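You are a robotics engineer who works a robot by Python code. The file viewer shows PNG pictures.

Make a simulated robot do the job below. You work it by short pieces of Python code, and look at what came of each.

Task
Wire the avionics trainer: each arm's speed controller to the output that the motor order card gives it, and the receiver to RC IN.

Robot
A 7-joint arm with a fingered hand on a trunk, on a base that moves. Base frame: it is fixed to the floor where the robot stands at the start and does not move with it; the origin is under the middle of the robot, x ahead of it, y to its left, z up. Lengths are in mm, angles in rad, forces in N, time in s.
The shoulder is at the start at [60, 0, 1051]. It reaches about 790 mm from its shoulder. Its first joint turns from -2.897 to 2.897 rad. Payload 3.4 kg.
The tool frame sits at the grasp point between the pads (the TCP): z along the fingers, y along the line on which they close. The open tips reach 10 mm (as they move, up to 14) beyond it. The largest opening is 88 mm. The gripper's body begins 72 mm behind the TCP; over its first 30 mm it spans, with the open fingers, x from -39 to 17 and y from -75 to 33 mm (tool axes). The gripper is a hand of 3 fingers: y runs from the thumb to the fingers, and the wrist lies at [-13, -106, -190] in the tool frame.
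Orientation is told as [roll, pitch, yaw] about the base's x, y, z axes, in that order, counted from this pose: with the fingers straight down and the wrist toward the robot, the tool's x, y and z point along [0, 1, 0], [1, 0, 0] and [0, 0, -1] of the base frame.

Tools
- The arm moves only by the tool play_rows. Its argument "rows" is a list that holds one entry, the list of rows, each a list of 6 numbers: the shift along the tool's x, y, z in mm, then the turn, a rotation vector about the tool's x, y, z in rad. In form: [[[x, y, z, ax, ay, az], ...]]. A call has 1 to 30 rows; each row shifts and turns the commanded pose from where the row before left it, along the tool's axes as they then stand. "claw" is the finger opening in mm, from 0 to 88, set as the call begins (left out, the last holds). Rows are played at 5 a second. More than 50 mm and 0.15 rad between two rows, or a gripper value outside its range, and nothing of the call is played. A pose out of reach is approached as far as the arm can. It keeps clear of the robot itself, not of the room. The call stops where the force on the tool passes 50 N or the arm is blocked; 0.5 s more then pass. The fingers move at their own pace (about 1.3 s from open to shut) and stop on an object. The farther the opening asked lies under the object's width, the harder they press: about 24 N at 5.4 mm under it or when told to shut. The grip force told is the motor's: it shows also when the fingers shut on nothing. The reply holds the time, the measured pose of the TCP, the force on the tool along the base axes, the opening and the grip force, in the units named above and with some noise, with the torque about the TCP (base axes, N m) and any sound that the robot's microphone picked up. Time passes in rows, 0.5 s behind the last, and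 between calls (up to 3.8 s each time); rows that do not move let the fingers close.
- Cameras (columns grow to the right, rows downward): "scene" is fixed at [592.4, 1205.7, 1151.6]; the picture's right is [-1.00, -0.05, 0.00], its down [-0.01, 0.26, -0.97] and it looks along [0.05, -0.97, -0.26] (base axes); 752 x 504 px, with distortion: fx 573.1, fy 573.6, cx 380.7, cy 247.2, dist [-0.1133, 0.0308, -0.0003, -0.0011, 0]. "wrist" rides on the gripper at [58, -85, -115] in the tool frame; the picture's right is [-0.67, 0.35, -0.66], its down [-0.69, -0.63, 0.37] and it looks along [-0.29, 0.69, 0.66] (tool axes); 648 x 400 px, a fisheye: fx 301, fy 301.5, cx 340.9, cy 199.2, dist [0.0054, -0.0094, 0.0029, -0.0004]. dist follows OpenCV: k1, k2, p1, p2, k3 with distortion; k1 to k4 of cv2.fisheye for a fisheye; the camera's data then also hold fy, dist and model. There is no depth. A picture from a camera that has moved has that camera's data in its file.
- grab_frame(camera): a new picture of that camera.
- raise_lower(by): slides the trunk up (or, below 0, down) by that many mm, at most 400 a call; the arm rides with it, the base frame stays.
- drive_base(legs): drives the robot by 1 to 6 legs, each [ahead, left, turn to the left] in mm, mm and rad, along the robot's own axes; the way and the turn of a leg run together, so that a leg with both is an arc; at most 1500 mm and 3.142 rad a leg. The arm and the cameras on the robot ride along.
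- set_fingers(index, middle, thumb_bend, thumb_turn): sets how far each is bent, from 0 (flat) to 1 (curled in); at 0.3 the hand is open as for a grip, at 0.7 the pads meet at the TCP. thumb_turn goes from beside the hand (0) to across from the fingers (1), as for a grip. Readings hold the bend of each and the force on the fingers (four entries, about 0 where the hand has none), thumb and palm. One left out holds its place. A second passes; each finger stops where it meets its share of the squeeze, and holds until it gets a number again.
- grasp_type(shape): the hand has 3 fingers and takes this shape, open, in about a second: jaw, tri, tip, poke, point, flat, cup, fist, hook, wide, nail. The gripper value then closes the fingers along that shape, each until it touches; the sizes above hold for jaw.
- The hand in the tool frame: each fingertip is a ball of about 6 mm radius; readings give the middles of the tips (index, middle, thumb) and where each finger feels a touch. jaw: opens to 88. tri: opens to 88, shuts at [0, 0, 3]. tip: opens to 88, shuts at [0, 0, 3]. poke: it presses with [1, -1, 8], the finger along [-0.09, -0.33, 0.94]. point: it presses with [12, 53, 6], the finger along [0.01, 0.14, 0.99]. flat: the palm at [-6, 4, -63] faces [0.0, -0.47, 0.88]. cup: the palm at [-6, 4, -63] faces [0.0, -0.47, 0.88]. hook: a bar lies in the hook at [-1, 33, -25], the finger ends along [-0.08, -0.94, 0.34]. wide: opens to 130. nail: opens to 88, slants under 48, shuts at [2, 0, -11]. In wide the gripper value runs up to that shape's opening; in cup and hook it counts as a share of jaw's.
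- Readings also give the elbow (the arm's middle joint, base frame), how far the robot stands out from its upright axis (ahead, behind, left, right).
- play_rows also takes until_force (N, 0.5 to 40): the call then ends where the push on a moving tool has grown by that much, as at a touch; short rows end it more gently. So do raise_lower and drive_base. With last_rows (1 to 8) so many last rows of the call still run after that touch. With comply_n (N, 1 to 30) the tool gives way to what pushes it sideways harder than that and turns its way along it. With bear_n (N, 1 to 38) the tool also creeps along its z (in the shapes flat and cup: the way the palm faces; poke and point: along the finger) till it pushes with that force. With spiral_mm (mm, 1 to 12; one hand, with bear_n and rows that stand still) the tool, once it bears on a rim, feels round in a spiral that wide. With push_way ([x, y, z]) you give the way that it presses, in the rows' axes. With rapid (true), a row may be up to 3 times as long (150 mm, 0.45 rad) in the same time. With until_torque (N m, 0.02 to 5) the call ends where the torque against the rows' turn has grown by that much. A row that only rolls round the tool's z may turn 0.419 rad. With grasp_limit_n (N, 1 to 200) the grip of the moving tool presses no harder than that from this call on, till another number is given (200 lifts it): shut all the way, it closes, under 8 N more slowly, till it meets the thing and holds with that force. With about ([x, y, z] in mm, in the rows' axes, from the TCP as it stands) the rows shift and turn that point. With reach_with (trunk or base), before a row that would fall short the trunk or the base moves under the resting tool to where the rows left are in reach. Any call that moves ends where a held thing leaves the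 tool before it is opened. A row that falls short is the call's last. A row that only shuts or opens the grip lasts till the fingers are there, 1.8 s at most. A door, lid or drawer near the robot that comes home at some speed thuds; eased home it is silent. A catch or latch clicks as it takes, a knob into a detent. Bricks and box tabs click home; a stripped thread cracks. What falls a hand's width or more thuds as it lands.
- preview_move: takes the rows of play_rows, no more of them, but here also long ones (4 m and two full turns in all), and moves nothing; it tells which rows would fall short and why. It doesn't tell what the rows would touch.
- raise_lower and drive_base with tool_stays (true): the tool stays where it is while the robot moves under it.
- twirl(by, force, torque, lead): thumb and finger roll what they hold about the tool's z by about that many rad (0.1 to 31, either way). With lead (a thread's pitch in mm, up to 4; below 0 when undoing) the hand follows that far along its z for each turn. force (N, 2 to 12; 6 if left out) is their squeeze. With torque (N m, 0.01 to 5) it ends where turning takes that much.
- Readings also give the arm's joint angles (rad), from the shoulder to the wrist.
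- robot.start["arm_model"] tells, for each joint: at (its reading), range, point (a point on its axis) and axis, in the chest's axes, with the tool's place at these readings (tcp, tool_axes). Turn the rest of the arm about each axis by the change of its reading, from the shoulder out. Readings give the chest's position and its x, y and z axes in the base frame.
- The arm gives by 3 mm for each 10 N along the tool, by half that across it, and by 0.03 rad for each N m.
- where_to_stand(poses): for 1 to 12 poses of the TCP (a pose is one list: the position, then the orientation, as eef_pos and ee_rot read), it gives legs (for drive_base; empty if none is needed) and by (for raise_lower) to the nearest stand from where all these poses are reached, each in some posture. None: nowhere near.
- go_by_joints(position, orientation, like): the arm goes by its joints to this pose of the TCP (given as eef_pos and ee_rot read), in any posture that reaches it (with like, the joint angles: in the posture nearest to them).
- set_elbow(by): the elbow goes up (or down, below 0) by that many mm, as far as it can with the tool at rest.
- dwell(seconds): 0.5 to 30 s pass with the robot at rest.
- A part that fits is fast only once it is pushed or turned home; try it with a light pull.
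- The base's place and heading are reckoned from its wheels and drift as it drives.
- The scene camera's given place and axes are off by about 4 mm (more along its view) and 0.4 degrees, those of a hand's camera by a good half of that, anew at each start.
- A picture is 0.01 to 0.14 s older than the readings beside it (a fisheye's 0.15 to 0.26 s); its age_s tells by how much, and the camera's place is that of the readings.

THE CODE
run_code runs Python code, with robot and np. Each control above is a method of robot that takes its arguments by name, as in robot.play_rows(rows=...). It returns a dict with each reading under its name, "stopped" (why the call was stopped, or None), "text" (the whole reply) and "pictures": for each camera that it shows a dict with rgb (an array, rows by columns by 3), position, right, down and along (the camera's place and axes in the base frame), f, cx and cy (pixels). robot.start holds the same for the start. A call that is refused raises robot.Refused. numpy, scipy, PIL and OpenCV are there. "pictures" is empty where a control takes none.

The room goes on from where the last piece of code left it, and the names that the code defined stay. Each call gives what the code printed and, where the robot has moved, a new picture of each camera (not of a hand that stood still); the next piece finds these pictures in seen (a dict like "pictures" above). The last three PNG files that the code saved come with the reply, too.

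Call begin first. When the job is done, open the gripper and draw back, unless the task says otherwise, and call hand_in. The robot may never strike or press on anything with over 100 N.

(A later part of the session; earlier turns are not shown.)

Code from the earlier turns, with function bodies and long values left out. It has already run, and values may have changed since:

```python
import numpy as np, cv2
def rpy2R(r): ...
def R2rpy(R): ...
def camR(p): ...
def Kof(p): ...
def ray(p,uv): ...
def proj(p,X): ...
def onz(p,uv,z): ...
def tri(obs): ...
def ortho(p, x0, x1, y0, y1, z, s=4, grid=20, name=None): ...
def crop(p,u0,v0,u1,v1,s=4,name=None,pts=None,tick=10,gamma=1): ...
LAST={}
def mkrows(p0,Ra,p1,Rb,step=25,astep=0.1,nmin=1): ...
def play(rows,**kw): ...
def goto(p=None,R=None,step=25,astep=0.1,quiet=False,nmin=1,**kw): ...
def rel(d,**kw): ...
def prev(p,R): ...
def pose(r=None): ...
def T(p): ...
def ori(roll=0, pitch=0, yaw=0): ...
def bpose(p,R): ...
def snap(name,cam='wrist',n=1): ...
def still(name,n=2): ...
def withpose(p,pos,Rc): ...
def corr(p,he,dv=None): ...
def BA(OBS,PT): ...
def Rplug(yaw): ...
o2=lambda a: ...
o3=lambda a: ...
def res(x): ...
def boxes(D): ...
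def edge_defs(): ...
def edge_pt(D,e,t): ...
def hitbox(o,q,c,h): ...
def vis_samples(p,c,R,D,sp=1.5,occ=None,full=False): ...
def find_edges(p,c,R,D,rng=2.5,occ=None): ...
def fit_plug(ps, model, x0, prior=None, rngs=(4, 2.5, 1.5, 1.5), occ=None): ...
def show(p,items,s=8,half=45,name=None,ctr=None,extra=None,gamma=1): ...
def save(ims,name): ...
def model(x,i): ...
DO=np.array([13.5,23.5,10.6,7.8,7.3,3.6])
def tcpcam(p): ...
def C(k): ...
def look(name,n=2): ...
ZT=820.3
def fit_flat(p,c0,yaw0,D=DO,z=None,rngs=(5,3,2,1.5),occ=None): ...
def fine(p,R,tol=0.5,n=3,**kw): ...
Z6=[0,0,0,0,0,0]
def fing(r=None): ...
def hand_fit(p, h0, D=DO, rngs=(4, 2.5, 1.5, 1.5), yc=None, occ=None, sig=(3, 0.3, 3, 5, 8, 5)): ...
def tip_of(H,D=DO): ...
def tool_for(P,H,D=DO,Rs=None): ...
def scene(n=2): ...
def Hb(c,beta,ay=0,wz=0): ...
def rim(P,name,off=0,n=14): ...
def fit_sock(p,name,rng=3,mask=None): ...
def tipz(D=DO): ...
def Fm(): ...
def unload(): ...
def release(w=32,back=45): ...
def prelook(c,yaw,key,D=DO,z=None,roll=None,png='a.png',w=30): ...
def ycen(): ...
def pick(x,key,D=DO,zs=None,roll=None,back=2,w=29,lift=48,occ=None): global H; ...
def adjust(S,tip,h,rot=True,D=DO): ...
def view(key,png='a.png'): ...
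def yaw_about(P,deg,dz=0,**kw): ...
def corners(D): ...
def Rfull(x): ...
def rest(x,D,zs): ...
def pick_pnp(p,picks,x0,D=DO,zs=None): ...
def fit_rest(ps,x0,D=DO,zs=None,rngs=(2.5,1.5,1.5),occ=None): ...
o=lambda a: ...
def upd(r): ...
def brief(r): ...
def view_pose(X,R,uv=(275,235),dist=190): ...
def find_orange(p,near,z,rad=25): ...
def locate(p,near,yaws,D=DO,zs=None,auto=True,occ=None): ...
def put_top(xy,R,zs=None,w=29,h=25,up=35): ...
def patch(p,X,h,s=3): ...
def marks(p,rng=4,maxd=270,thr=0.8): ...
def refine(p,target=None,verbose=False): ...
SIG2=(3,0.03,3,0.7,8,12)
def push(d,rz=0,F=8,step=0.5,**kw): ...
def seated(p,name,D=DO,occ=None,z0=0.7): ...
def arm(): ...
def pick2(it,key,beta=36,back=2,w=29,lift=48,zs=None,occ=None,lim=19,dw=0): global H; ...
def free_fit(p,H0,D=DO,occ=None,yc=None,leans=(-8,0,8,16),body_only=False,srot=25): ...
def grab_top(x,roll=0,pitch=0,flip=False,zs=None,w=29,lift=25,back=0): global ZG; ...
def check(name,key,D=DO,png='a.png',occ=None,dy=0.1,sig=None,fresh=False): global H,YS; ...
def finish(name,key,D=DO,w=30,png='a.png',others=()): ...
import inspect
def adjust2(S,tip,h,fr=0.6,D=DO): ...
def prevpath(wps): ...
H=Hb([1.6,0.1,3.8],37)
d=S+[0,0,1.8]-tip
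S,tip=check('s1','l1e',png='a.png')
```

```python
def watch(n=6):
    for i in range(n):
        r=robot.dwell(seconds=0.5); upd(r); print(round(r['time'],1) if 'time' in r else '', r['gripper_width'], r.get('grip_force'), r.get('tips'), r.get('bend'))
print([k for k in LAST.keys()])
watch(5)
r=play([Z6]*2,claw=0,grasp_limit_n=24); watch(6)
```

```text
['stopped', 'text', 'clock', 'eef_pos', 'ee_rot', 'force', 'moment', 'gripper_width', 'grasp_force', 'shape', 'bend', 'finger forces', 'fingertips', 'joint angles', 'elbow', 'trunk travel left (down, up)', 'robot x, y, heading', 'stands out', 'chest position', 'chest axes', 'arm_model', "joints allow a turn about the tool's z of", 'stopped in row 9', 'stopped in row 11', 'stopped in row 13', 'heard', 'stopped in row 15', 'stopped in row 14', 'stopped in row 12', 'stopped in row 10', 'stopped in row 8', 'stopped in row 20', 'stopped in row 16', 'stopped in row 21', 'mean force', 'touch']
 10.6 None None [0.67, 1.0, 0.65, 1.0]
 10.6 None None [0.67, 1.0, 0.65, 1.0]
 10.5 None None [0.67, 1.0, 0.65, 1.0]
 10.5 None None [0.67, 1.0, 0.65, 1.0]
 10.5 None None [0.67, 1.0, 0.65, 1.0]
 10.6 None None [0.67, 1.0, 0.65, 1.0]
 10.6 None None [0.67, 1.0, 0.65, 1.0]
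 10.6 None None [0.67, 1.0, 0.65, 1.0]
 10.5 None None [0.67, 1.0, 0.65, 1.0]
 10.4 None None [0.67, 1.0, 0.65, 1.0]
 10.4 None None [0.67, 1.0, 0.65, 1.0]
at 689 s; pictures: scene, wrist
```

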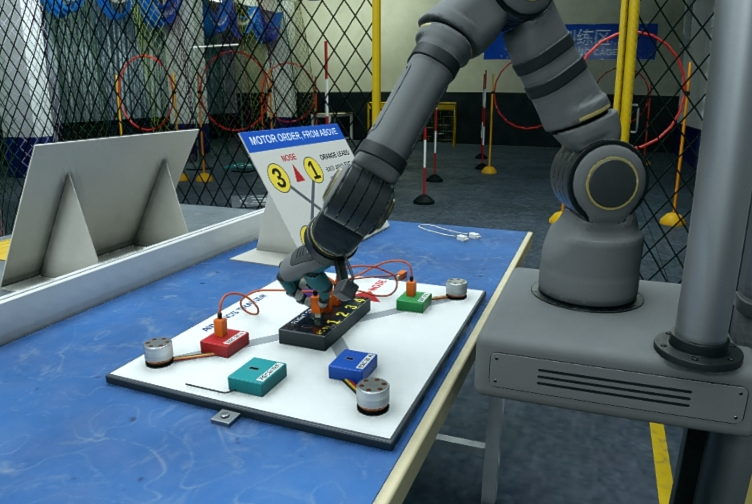

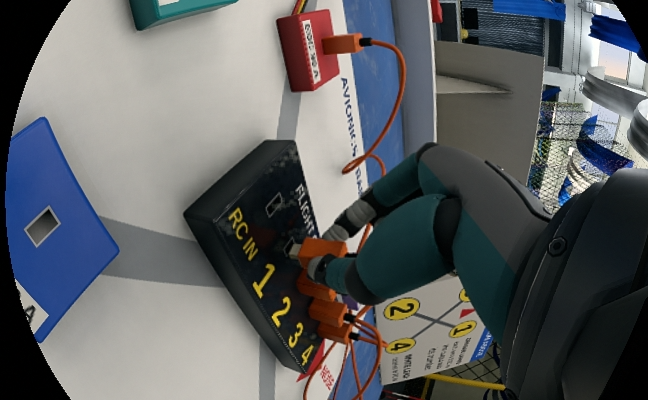

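```python
import io,contextlib
def track(n=8,D=DO):
    global H
    for i in range(n):
        upd(robot.dwell(seconds=0.5)); snap('tr',n=1); p=C('tr')
        b=np.degrees(np.arctan2(H[1][0,1],H[1][2,1])); c0=H[0]+(0.1-H[0][1])*np.array([-.68,1,1.36])
        with contextlib.redirect_stdout(io.StringIO()):
            h,it=hand_fit(p,Hb(c0,b),D=D,yc=0.1,sig=SIG2)
        print(LAST['clock'],LAST['grasp_force'],LAST['fingertips'][0],LAST['fingertips'][2],'tip',tip_of(h,D),'tw',round(np.degrees(-h[1][0,0]),1))
track(10)
```

```text
690.0 23.9 [0.1, 10.5, 2.9] [-0.8, -9.9, 1.6] tip [10.32  0.01 19.98] tw -0.6
690.5 23.9 [0.1, 10.5, 2.9] [-0.1, -9.8, 2.1] tip [10.44  0.1  20.04] tw -0.1
691.0 24.0 [0.1, 10.5, 2.9] [-0.1, -9.8, 2.1] tip [11.08 -0.13 19.48] tw -1.3
691.5 24.2 [0.1, 10.5, 2.9] [-0.1, -9.8, 2.1] tip [11.01 -0.05 19.59] tw -0.8
692.0 23.7 [0.1, 10.5, 2.9] [-0.1, -9.8, 2.1] tip [10.9   0.04 19.78] tw -0.4
692.5 24.7 [0.1, 10.5, 2.9] [-0.1, -9.8, 2.1] tip [10.94  0.03 19.73] tw -0.5
693.0 23.7 [0.1, 10.5, 2.9] [-0.1, -9.8, 2.1] tip [11.31  0.19 19.54] tw 0.5
693.5 23.5 [0.1, 10.5, 2.9] [-0.1, -9.8, 2.1] tip [11.33  0.16 19.5 ] tw 0.3
694.1 24.4 [0.1, 10.5, 2.9] [-0.1, -9.8, 2.1] tip [11.32  0.18 19.52] tw 0.4
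694.6 23.8 [0.1, 10.5, 2.9] [-0.1, -9.8, 2.1] tip [11.28  0.22 19.6 ] tw 0.6
at 695 s; pictures: scene, wrist
```

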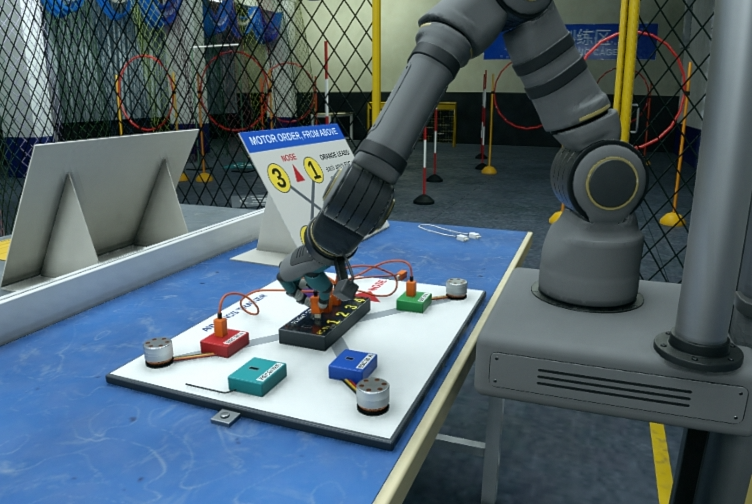

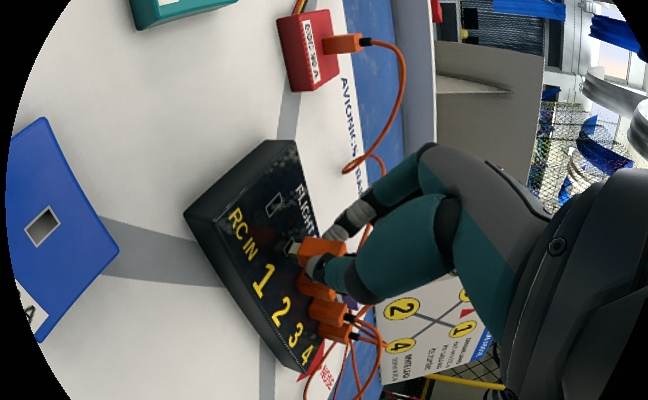

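```python
S,tip=check('s1','l1f',png='a.png')
adjust2(S,tip,1.8,0.8)
S,tip=check('s1','l1g',png='a.png'); fing()
```

```text
refine marks 6 d [-0.66  2.08  0.99] [-0.09  0.03  0.18]
hand fit [ 1.08  0.   -0.36  0.01  3.14  0.53] (57, 0.26) c [0.46 0.04 3.82] beta 34.9 a_y 0.3 w [-0.01  1.    0.  ] tip [11.35  0.14 19.45]
yc 0.04 TIP-SOCKET [-1.38  0.05  2.79] CENTRE [-0.94  0.3 ] rot err [-0.72  1.34  2.3 ]
t 697.0 pos [543.8 671.  878.6] rpy [-34.5   0.9   0.2] F [-0.8 -1.1 -1.7] w 10.4 g 23.7 stop  []
refine marks 6 d [-0.34  0.92  0.37] [-0.07  0.01  0.11]
hand fit [ 0.07  0.    0.14 -0.03 -0.82  1.38] (57, 0.26) c [0.51 0.08 4.01] beta 34.0 a_y 0.8 w [-0.02  1.   -0.  ] tip [11.16  0.35 19.79]
yc 0.08 TIP-SOCKET [ 0.04 -0.54  1.85] CENTRE [ 0.07 -0.34] rot err [-0.6   0.12  0.01]
tips [[0.1, 10.5, 2.9], [-7.0, -1.7, -48.8], [-0.1, -9.8, 2.1]] ff [21.4, 0.0, 0.0, 0.0, 21.3, 0.0] touch [[-0.5, 6.5, 3.1], None, [0.1, -7.4, 2.4]] M [-0.03, 0.0, 0.01]
at 698 s; pictures: scene, wrist, a.png
```

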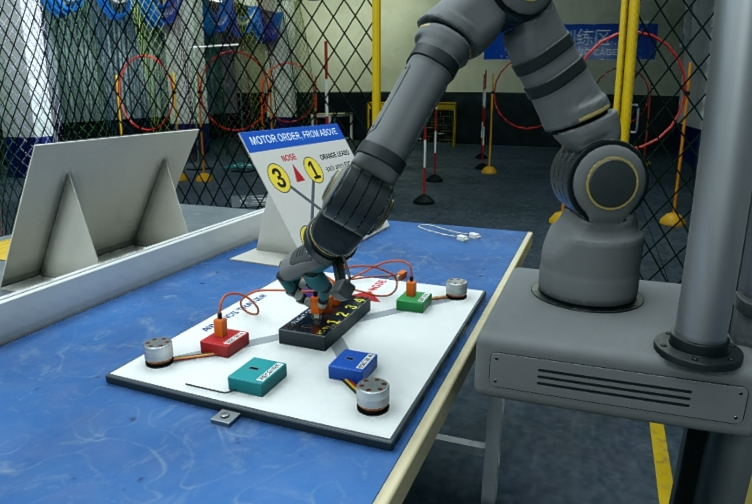

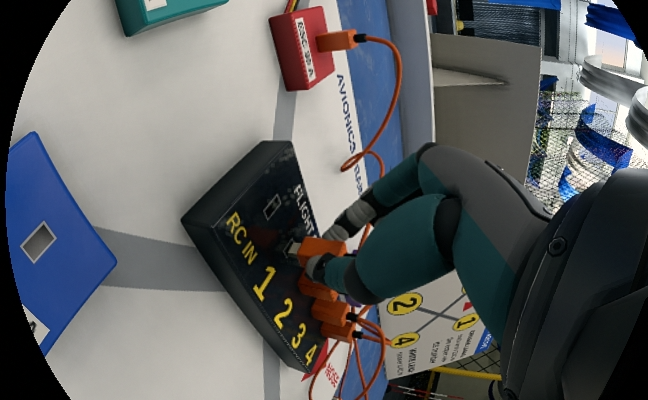

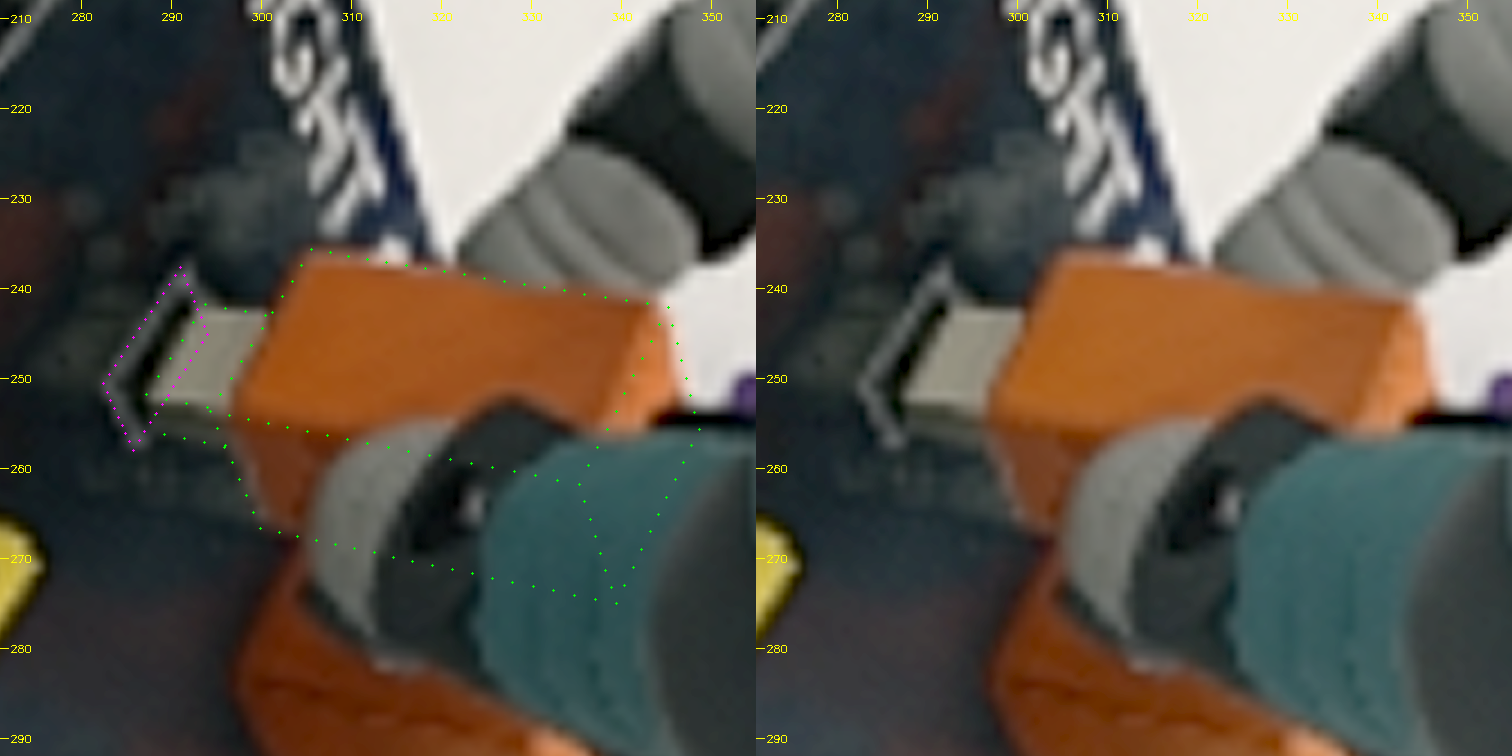

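```python
push([0,0.3,-8],F=4)
S,tip=check('s1','l1h')
```

```text
t 701.0 pos [543.9 672.1 875.9] rpy [-34.5   0.9   0.2] F [-0.8  0.1  2.4] w 10.4 g 23.5 stop stopped in row 10: the force on the tool changed by as much  []
tips [[0.1, 10.5, 2.9], [-7.0, -1.7, -48.8], [-0.1, -9.8, 2.1]] ff [21.7, 0.0, 0.0, 0.0, 21.9, 0.0] touch [[-0.5, 7.0, 3.9], None, [0.2, -7.3, 2.5]] M [0.01, 0.03, 0.0]
refine marks 6 d [-0.7   1.   -0.18] [-0.07 -0.    0.13]
hand fit [-0.27  0.   -0.09 -0.05 -3.7   2.18] (50, 0.28) c [0.23 0.1  3.94] beta 30.3 a_y 1.2 w [-0.04  1.   -0.  ] tip [ 9.83  0.5  20.38]
yc 0.1 TIP-SOCKET [ 0.01 -0.79 -1.03] CENTRE [-0.09  0.64] rot err [-4.32 -0.34 -0.6 ]
at 703 s; pictures: scene, wrist, a.png
```

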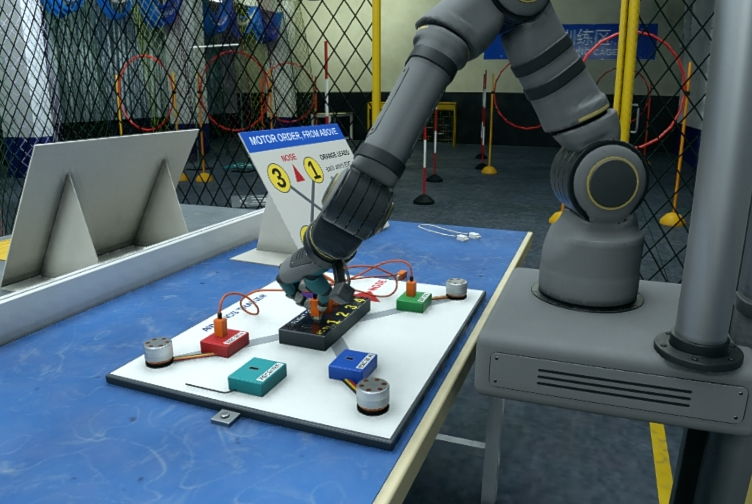

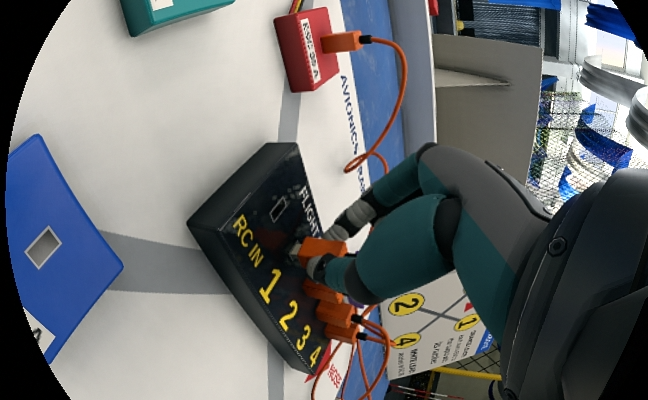

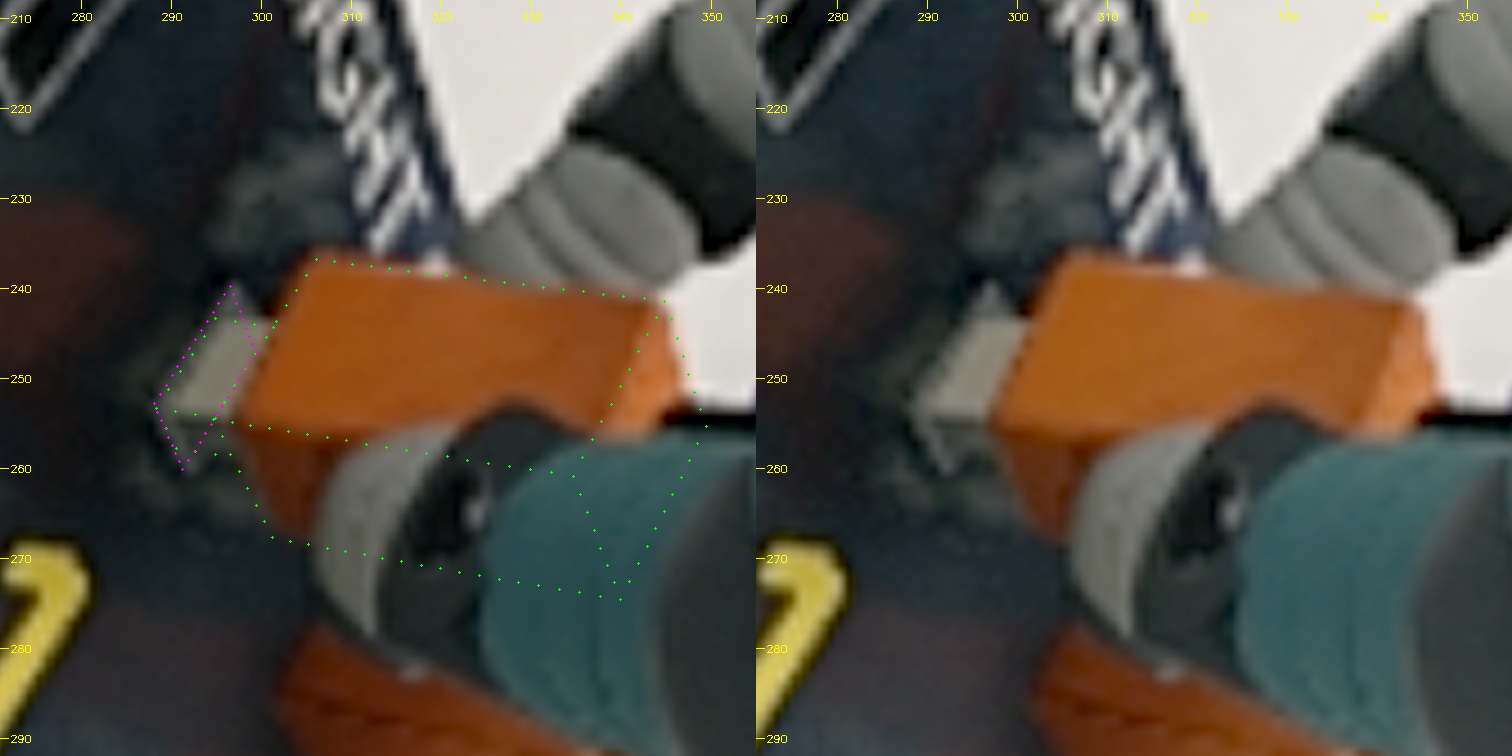

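```python
r=push([0,-0.6,-10],F=9)
S,tip=check('s1','l1i')
```

```text
t 706.9 pos [544.8 671.7 869.6] rpy [-34.7   0.9   0.2] F [-1.3  1.7  8.7] w 10.5 g 23.9 stop  ['heard: snap']
tips [[0.1, 10.5, 2.9], [-7.0, -1.7, -48.8], [-0.1, -9.8, 2.1]] ff [21.6, 0.0, 0.0, 0.0, 22.9, 0.1] touch [[-0.3, 6.9, 2.3], None, [-0.5, -7.4, 1.7]] M [-0.01, -0.01, 0.0]
refine marks 4 d [-1.5   0.94  0.72] [-0.01 -0.05  0.08]
hand fit [-0.07  0.   -0.73 -0.08  1.66  2.61] (40, 0.29) c [0.15 0.11 3.22] beta 31.9 a_y 1.4 w [-0.05  1.   -0.  ] tip [10.22  0.59 19.39]
yc 0.11 TIP-SOCKET [ 0.26 -0.31 -5.93] CENTRE [0.07 0.6 ] rot err [-2.74 -0.6  -0.99]
at 708 s; pictures: scene, wrist, a.png
```

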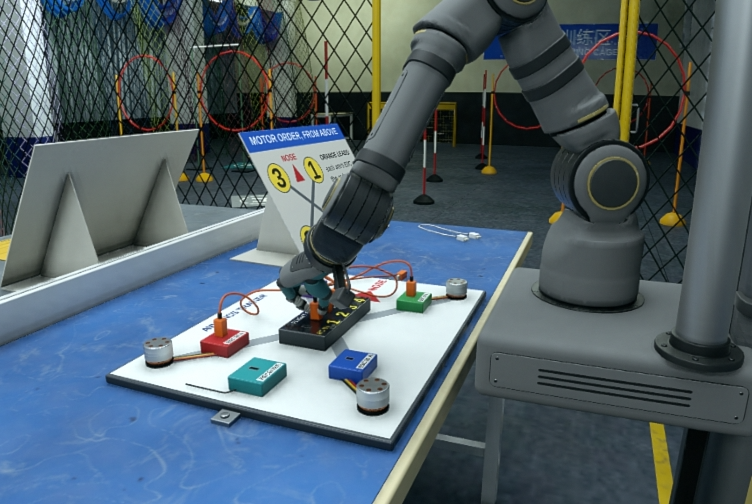

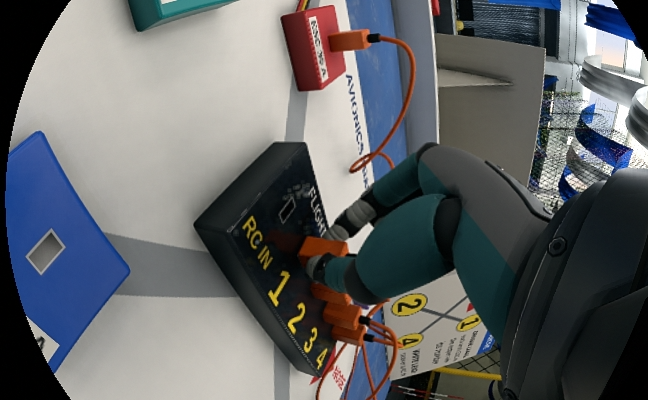

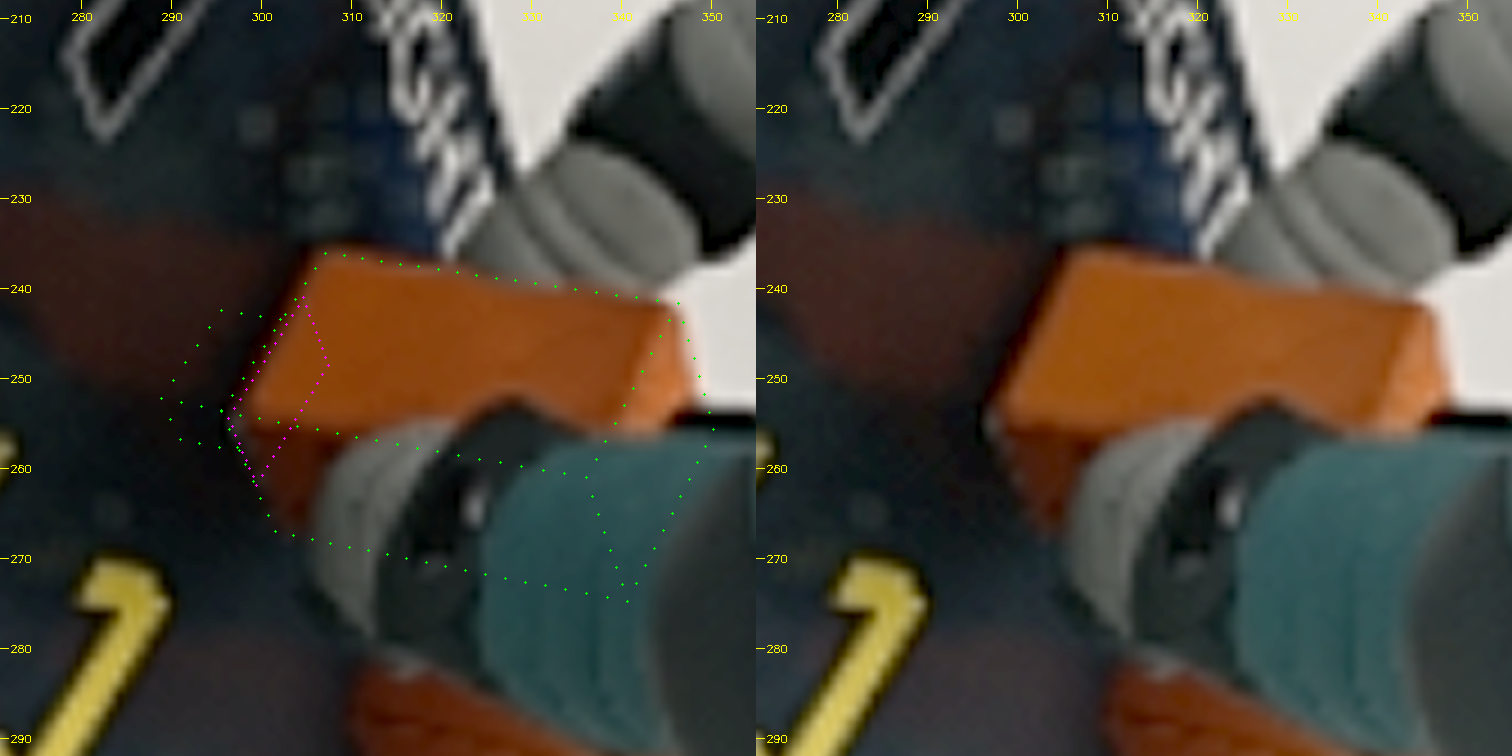

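```python
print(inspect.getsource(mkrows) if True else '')
r=push([-0.3,-0.5,-6],F=9); print(Fm())
S,tip=check('s1','l1j')
```

```text
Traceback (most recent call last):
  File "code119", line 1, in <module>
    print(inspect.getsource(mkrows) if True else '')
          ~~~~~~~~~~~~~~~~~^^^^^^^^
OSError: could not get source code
at 708 s; pictures: none, as the robot has not moved
```

```python
r=push([-0.3,-0.5,-6],F=9); print(Fm())
S,tip=check('s1','l1j')
```

```text
t 711.4 pos [544.3 673.  869.4] rpy [-34.7   0.7   0.1] F [-0.4  2.3  5.5] w 10.7 g 24.6 stop stopped in row 12: the force on the tool changed by as much  []
tips [[1.8, 10.3, 1.8], [-7.0, -1.7, -48.8], [-0.1, -9.8, 2.1]] ff [22.6, 0.0, 0.1, 0.0, 23.3, 0.0] touch [[0.7, 6.7, 1.4], None, [-0.2, -7.9, 1.4]] M [0.01, -0.06, 0.0]
[-0.59  1.71  5.  ]
refine marks 4 d [-1.26  0.19  0.43] [-0.04 -0.02  0.1 ]
hand fit [-0.13  0.    0.28 -0.14 -0.94  2.85] (36, 0.28) c [-0.03  0.19  3.61] beta 31.0 a_y 1.6 w [-0.05  1.   -0.  ] tip [ 9.76  0.73 19.94]
yc 0.19 TIP-SOCKET [ 0.05 -0.45 -6.62] CENTRE [-0.21  0.76] rot err [-3.62 -0.83 -1.11]
at 713 s; pictures: scene, wrist, a.png
```

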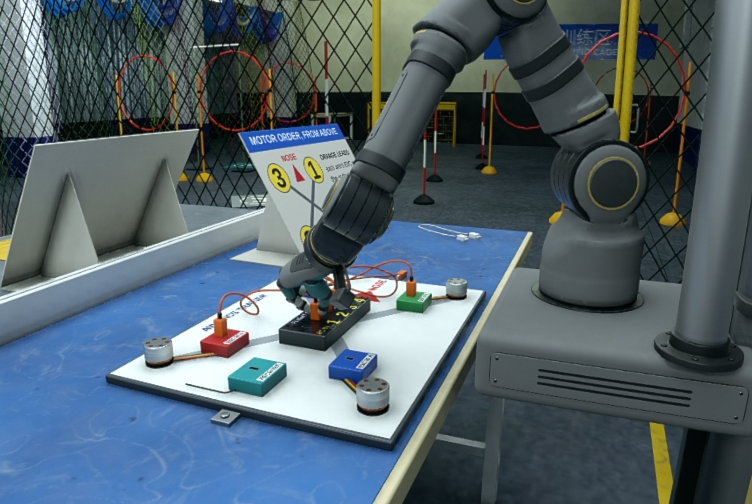

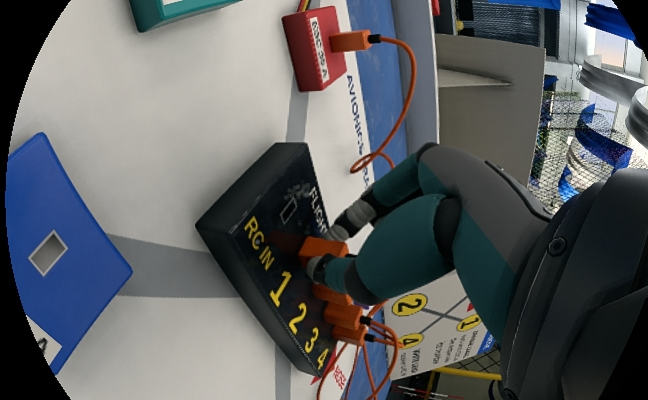

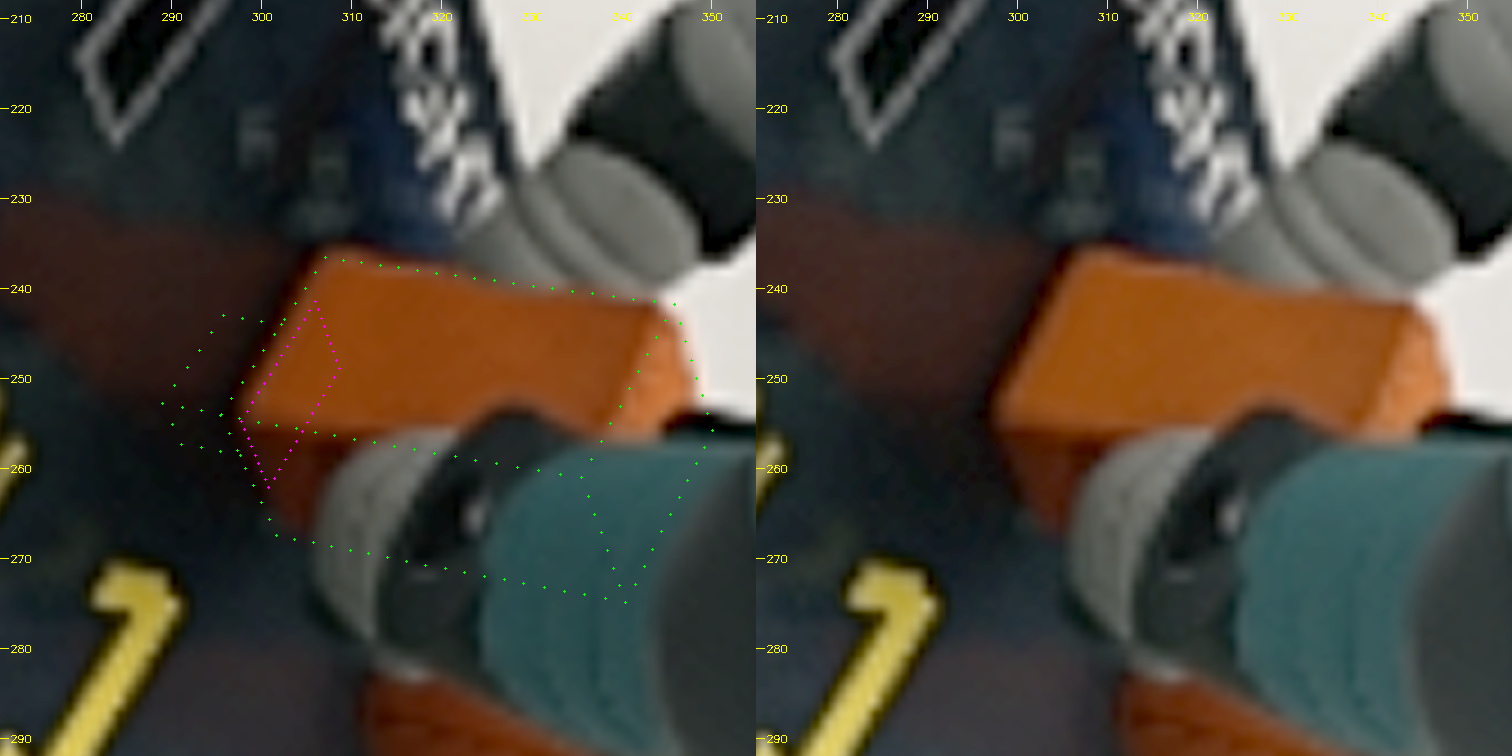

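```python
push([0,-2.0,-3],F=8); print(Fm())
S,tip=check('s1','l1k',png='b.png')
finish('s1','l1l',others=('s2',))
```

```text
t 715.4 pos [543.3 671.7 869.1] rpy [-34.6   0.6   0.3] F [ 0.7  5.4 11. ] w 11.1 g 23.7 stop  []
tips [[1.8, 10.3, 1.8], [-7.0, -1.7, -48.8], [-0.9, -10.1, 1.2]] ff [23.6, 0.0, 0.0, 0.1, 24.2, 0.0] touch [[1.3, 6.7, 1.1], None, [-0.8, -6.6, 1.9]] M [-0.01, -0.08, -0.02]
[-0.11  5.26 11.22]
refine marks 3 d [-0.48  0.79 -0.09] [-0.07 -0.01  0.08]
hand fit [-0.35  0.   -0.98 -0.13  1.06  2.65] (37, 0.35) c [-0.35  0.14  2.56] beta 32.0 a_y 1.5 w [-0.05  1.   -0.  ] tip [ 9.74  0.64 18.72]
yc 0.14 TIP-SOCKET [-0.07 -0.29 -6.52] CENTRE [-0.36  0.56] rot err [-2.56 -0.91 -0.89]
t 719.6 pos [543.4 672.3 867.1] rpy [-34.6   0.3   0.3] F [-1.8  4.9 18.8] w 11.1 g 24.3 stop  []
tips [[1.8, 10.3, 1.8], [-7.0, -1.7, -48.8], [-2.1, -9.9, 1.2]] ff [23.7, 0.1, 0.1, 0.0, 25.7, 0.1] touch [[-0.2, 7.1, 2.5], None, [-2.3, -7.3, 1.1]] M [-0.07, -0.09, -0.05]
unloaded [-0.89  4.76  5.87]
t 725.6 pos [544.2 672.4 868.8] rpy [-34.5   0.9   0.2] F [-0.3  0.3  0.1] w 30.7 g 0.0 stop  []
t 727.5 pos [544.1 690.1 906.2] rpy [-34.5   0.9   0.2] F [ 0.4 -0.2 -0.7] w 30.7 g 0.1 stop  []
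refine marks 8 d [-0.56 -0.26  1.35] [-0.16 -0.05  0.11]
s1 gap 0.83 [ 0.18  0.04  0.83 -1.2  -0.22  0.02] (83, 0.22)
s2 gap 0.58 [ 0.16  0.04  0.58  0.49  0.64 -0.25] (50, 0.14)
t 729.2 pos [545.  700.3 976.7] rpy [-34.5   0.8   0.2] F [-0.8 -0.1  0.1] w 30.7 g 0.1 stop  []
at 729 s; pictures: scene, wrist, b.png, a.png
```

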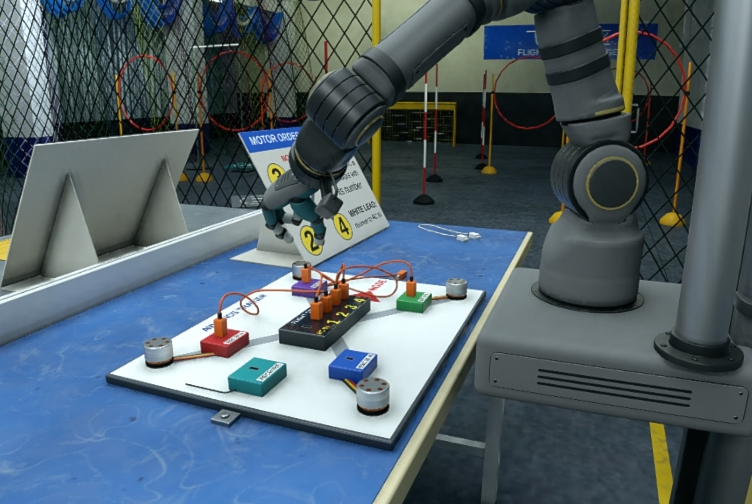

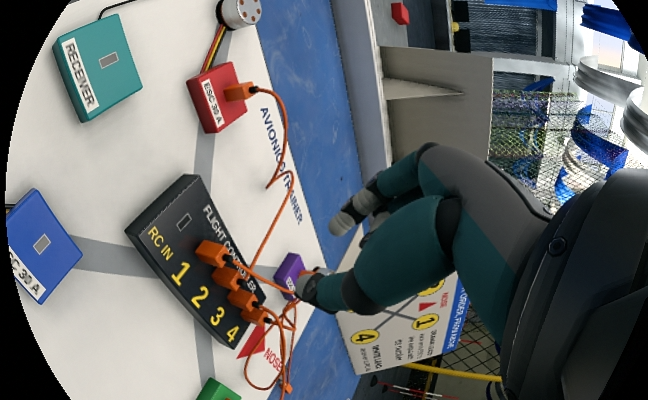

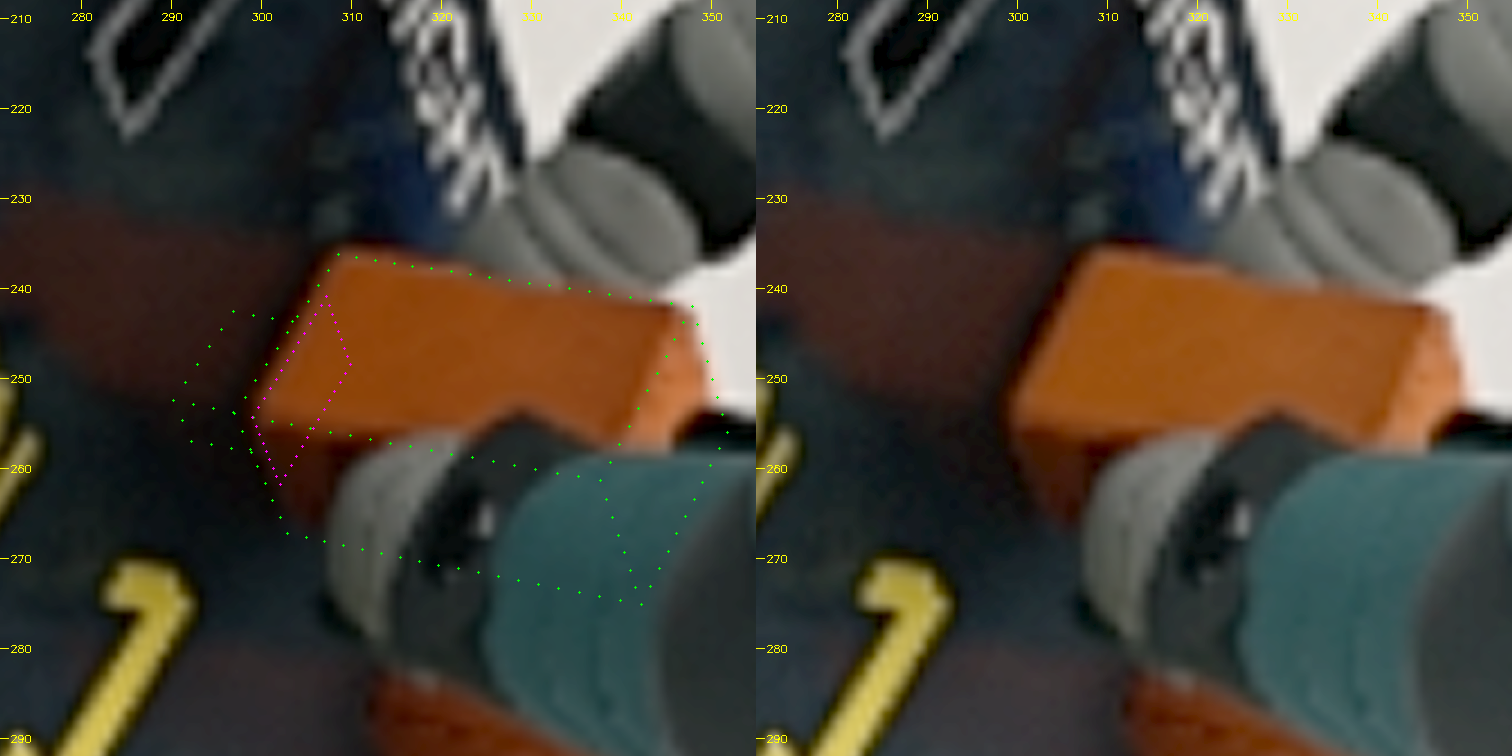

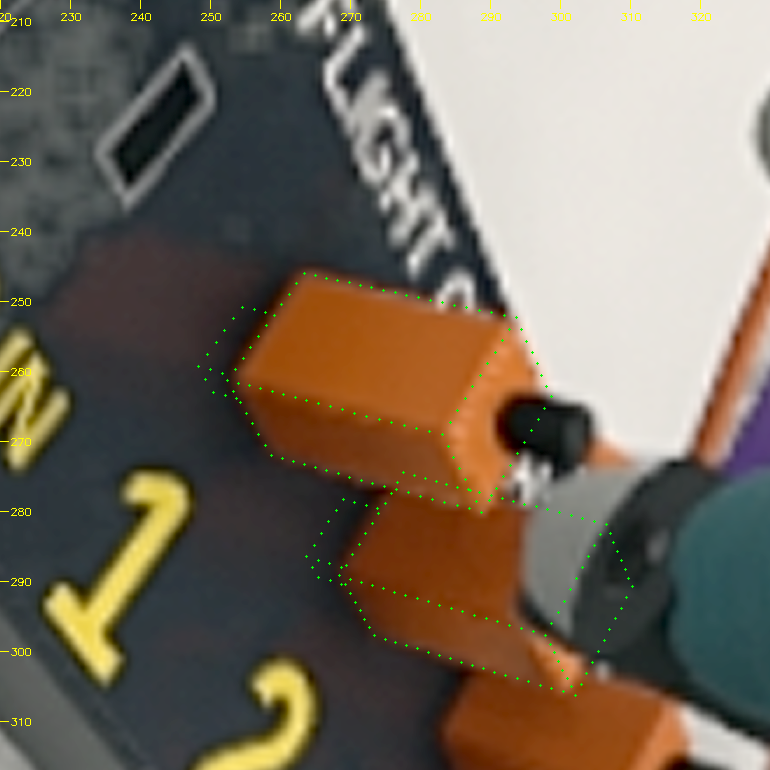

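```python
sc=scene()
print(onz(sc,np.array([[5,500],[200,500],[380,500],[100,440]]),ZT))
ortho(sc,300,1000,780,1300,ZT,1.6,50,'a.png')
ortho(sc,300,750,-200,200,ZT+2,2,50,'b.png')
print(LAST['robot x, y, heading'],LAST['stands out'],LAST['trunk travel left (down, up)'])
print(robot.start['arm_model'] if False else [ (j.get('range')) for j in robot.start['arm_model']['joints']] if 'joints' in robot.start['arm_model'] else robot.start['arm_model'])
```

```text
[[ 648.64 1074.87  820.3 ]
 [ 491.44 1006.44  820.3 ]
 [ 347.31  950.41  820.3 ]
 [ 641.77  970.79  820.3 ]]
[297.3, 486.4, -0.327] [453.0, 277.0, 294.0, 281.0] [-528.0, 62.0]
{'at': [0.85085, 0.16563, -0.09407, 1.60937, 0.6175, 1.04057, -1.17129], 'range': [[-2.86234, 2.86234], [-1.46608, 2.05949], [-2.56563, 2.56563], [0.03491, 2.56563], [-2.86234, 2.86234], [-2.00713, 2.00713], [-3.00197, 3.00197]], 'point': [[60.5, -0.1, -153.2], [60.5, -0.1, 0.3], [69.1, -9.7, 77.4], [108.7, -59.7, 251.5], [170.1, -144.0, 264.9], [290.9, -311.9, 222.2], [333.0, -311.9, 166.3]], 'axis': [[-0.0005, 0.0001, -1.0], [0.7519, 0.6593, -0.0003], [0.1092, -0.124, 0.9863], [0.8096, 0.5868, -0.0158], [0.5722, -0.7948, -0.2023], [0.7361, 0.3889, 0.554], [0.6014, -0.0001, -0.799]], 'slides': [False, False, False, False, False, False, False], 'tcp': [396.7, -299.3, 32.3], 'tool_axes': [[0.0001, 1.0, -0.0001], [1.0, -0.0001, -0.0005], [-0.0005, -0.0001, -1.0]]}
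at 729 s; pictures: a.png, b.png
```

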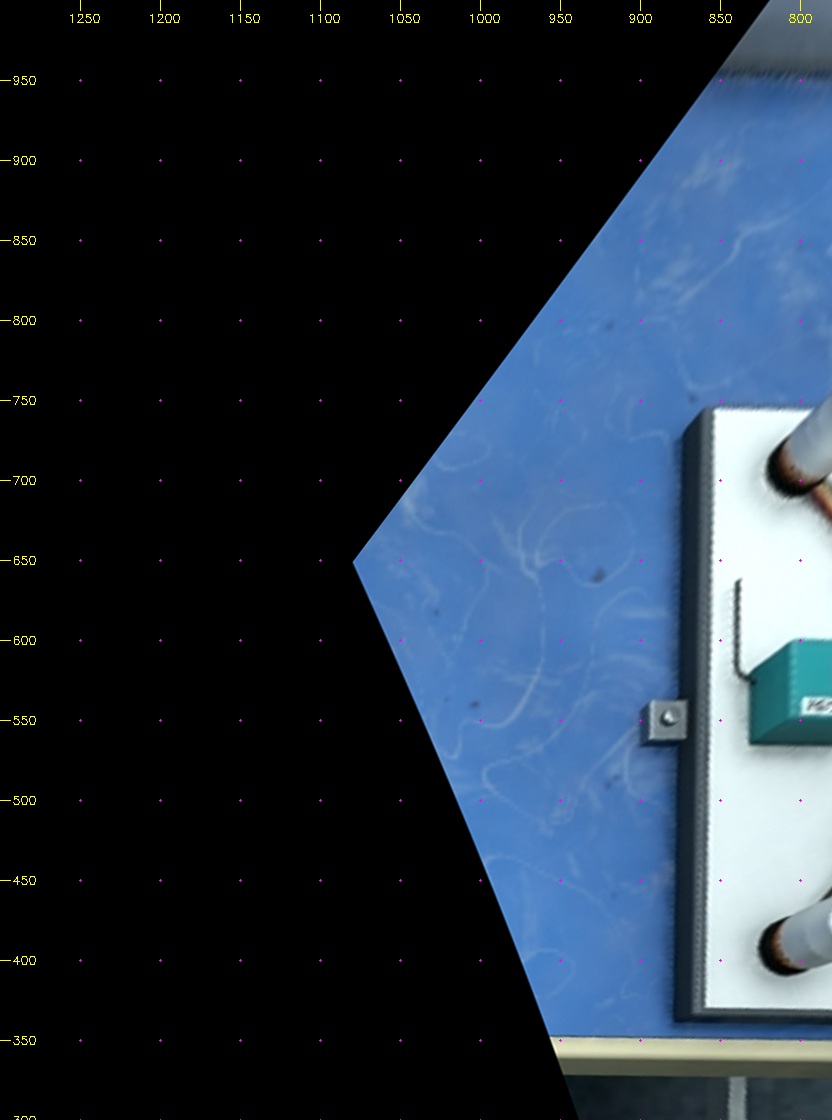

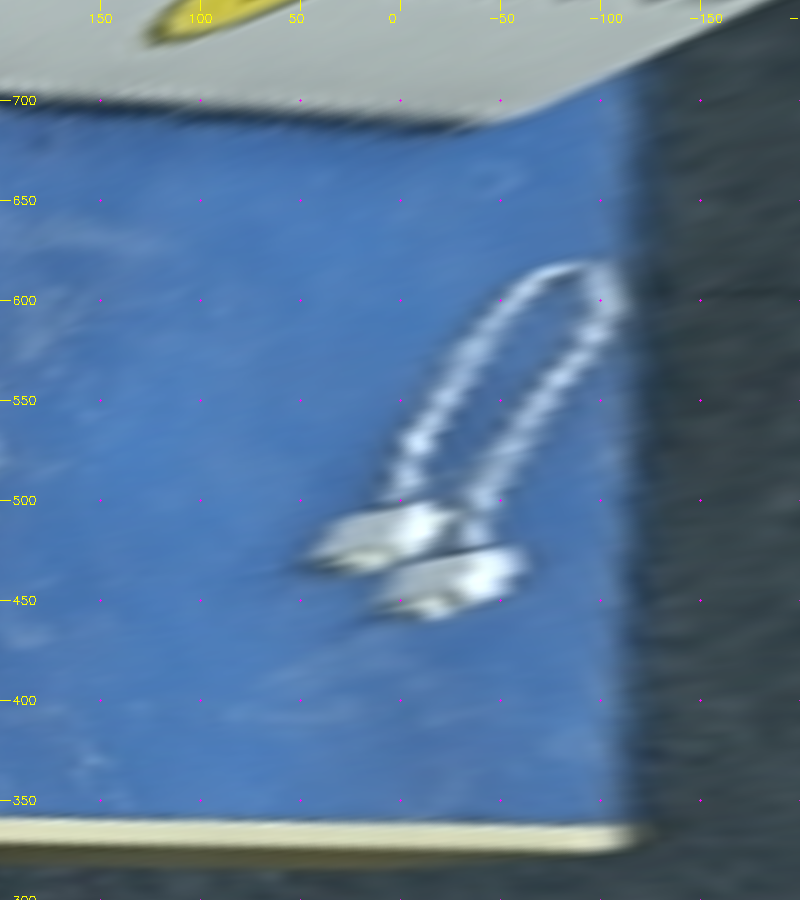

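```python
wps=[([560,760,1020],ori(0,0,0)),([540,880,1020],ori(25,0,0))]
prevpath(wps)
for p_,R_ in wps:
    r=goto(np.array(p_,float),R_,step=25); arm()
p=look('tail'); p,_=refine(p); ortho(p,280,1000,780,1400,ZT,1.4,50,'a.png')
```

```text
4 every row is in reach
fingertips at the last pose, as now bent (base frame): [[803.0, 668.0, 1017.0], [772.0, 651.0, 1053.0], [762.0, 680.0, 1017.0]]
t 731.2 pos [ 559.5  759.1 1020.3] rpy [-0.5  0.  -0.1] F [-0.2  0.   0.4] w 30.7 g 0.1 stop  []
q [-0.215, -0.01, 0.431, 2.033, -0.613, 0.672, 1.033] elbow [ 217.06  575.57 1316.3 ] chest z 1054.3
t 732.8 pos [ 540.9  879.2 1020.9] rpy [25.   0.4  0.2] F [-0.   0.1 -0.4] w 30.7 g 0.1 stop  []
q [-0.3, 0.072, 0.487, 2.028, -0.586, 0.361, 1.382] elbow [ 233.17  584.93 1311.8 ] chest z 1054.3
refine marks 0 d [0. 0. 0.] [0. 0. 0.]
at 733 s; pictures: scene, wrist, a.png
```

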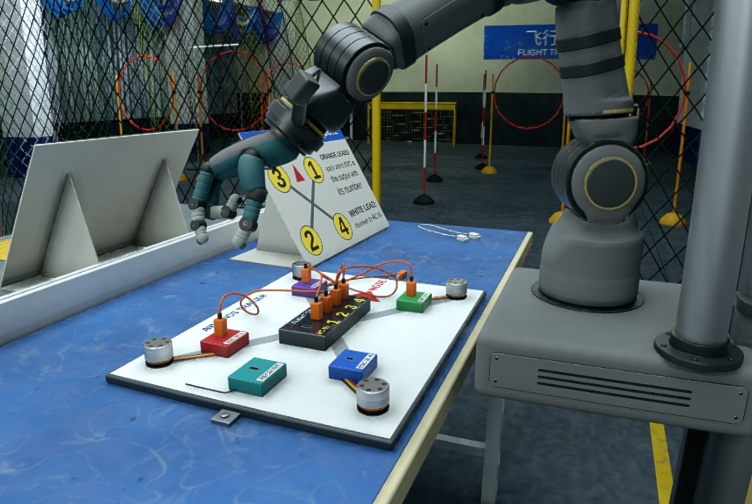

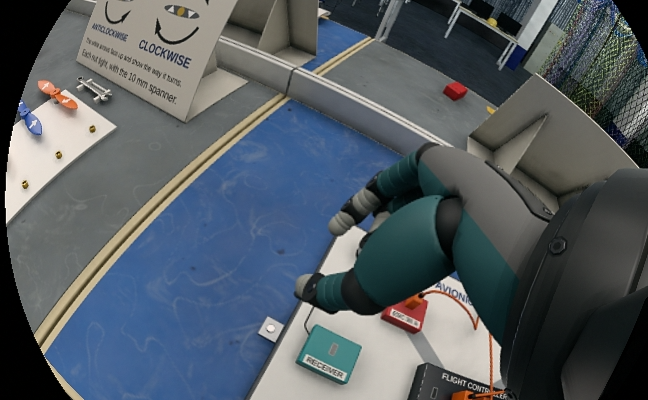

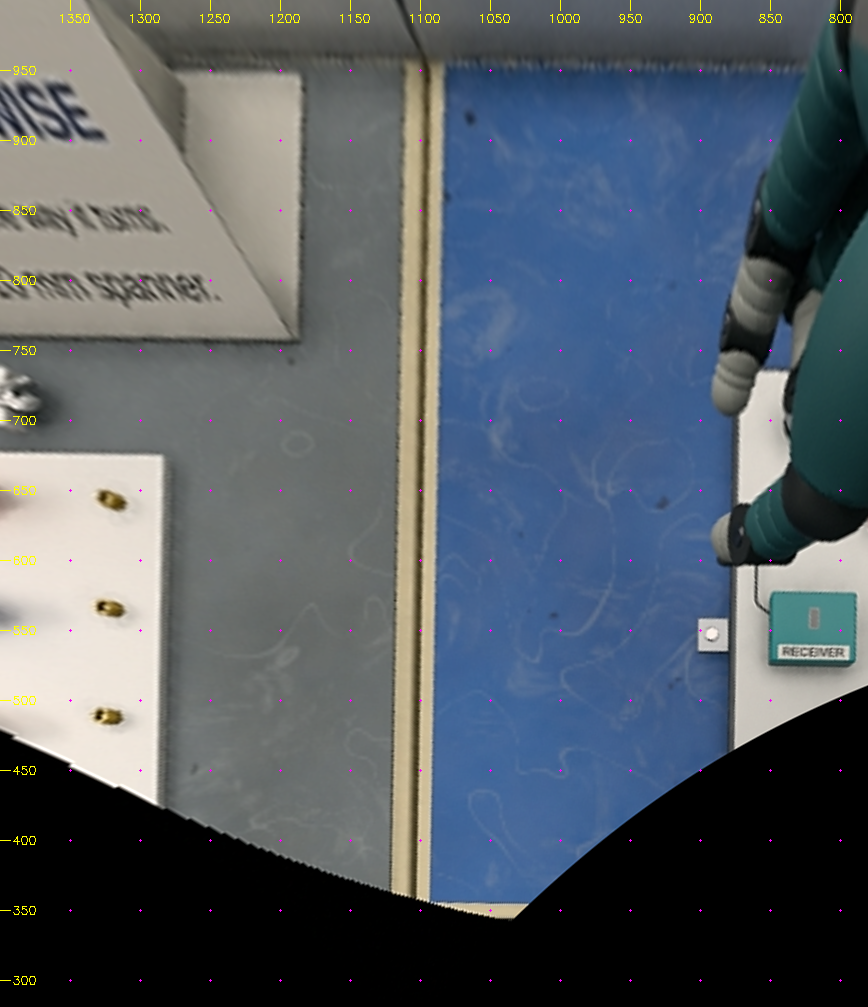

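```python
X=np.array([485,22,ZT+5.4])
for roll in (20,30):
    Rg=ori(roll,0,-120); pv=view_pose(X,Rg,uv=(290,235),dist=215); print(pv)
    wps=[([560,700,1020],ori(0,0,0)),([560,400,1020],ori(0,0,-30)),([490,160,980],ori(10,0,-90)),(pv+[0,0,50],Rg),(pv,Rg),(X+[0,0,2],Rg)]
    prevpath(wps)
```

```text
[479.84  60.6  876.  ]
12 every row is in reach
fingertips at the last pose, as now bent (base frame): [[452.0, -140.0, 822.0], [455.0, -107.0, 859.0], [483.0, -110.0, 821.0]]
[472.59  64.79 871.11]
12 every row is in reach
fingertips at the last pose, as now bent (base frame): [[452.0, -140.0, 822.0], [451.0, -103.0, 855.0], [483.0, -111.0, 822.0]]
at 733 s; pictures: scene, wrist
```

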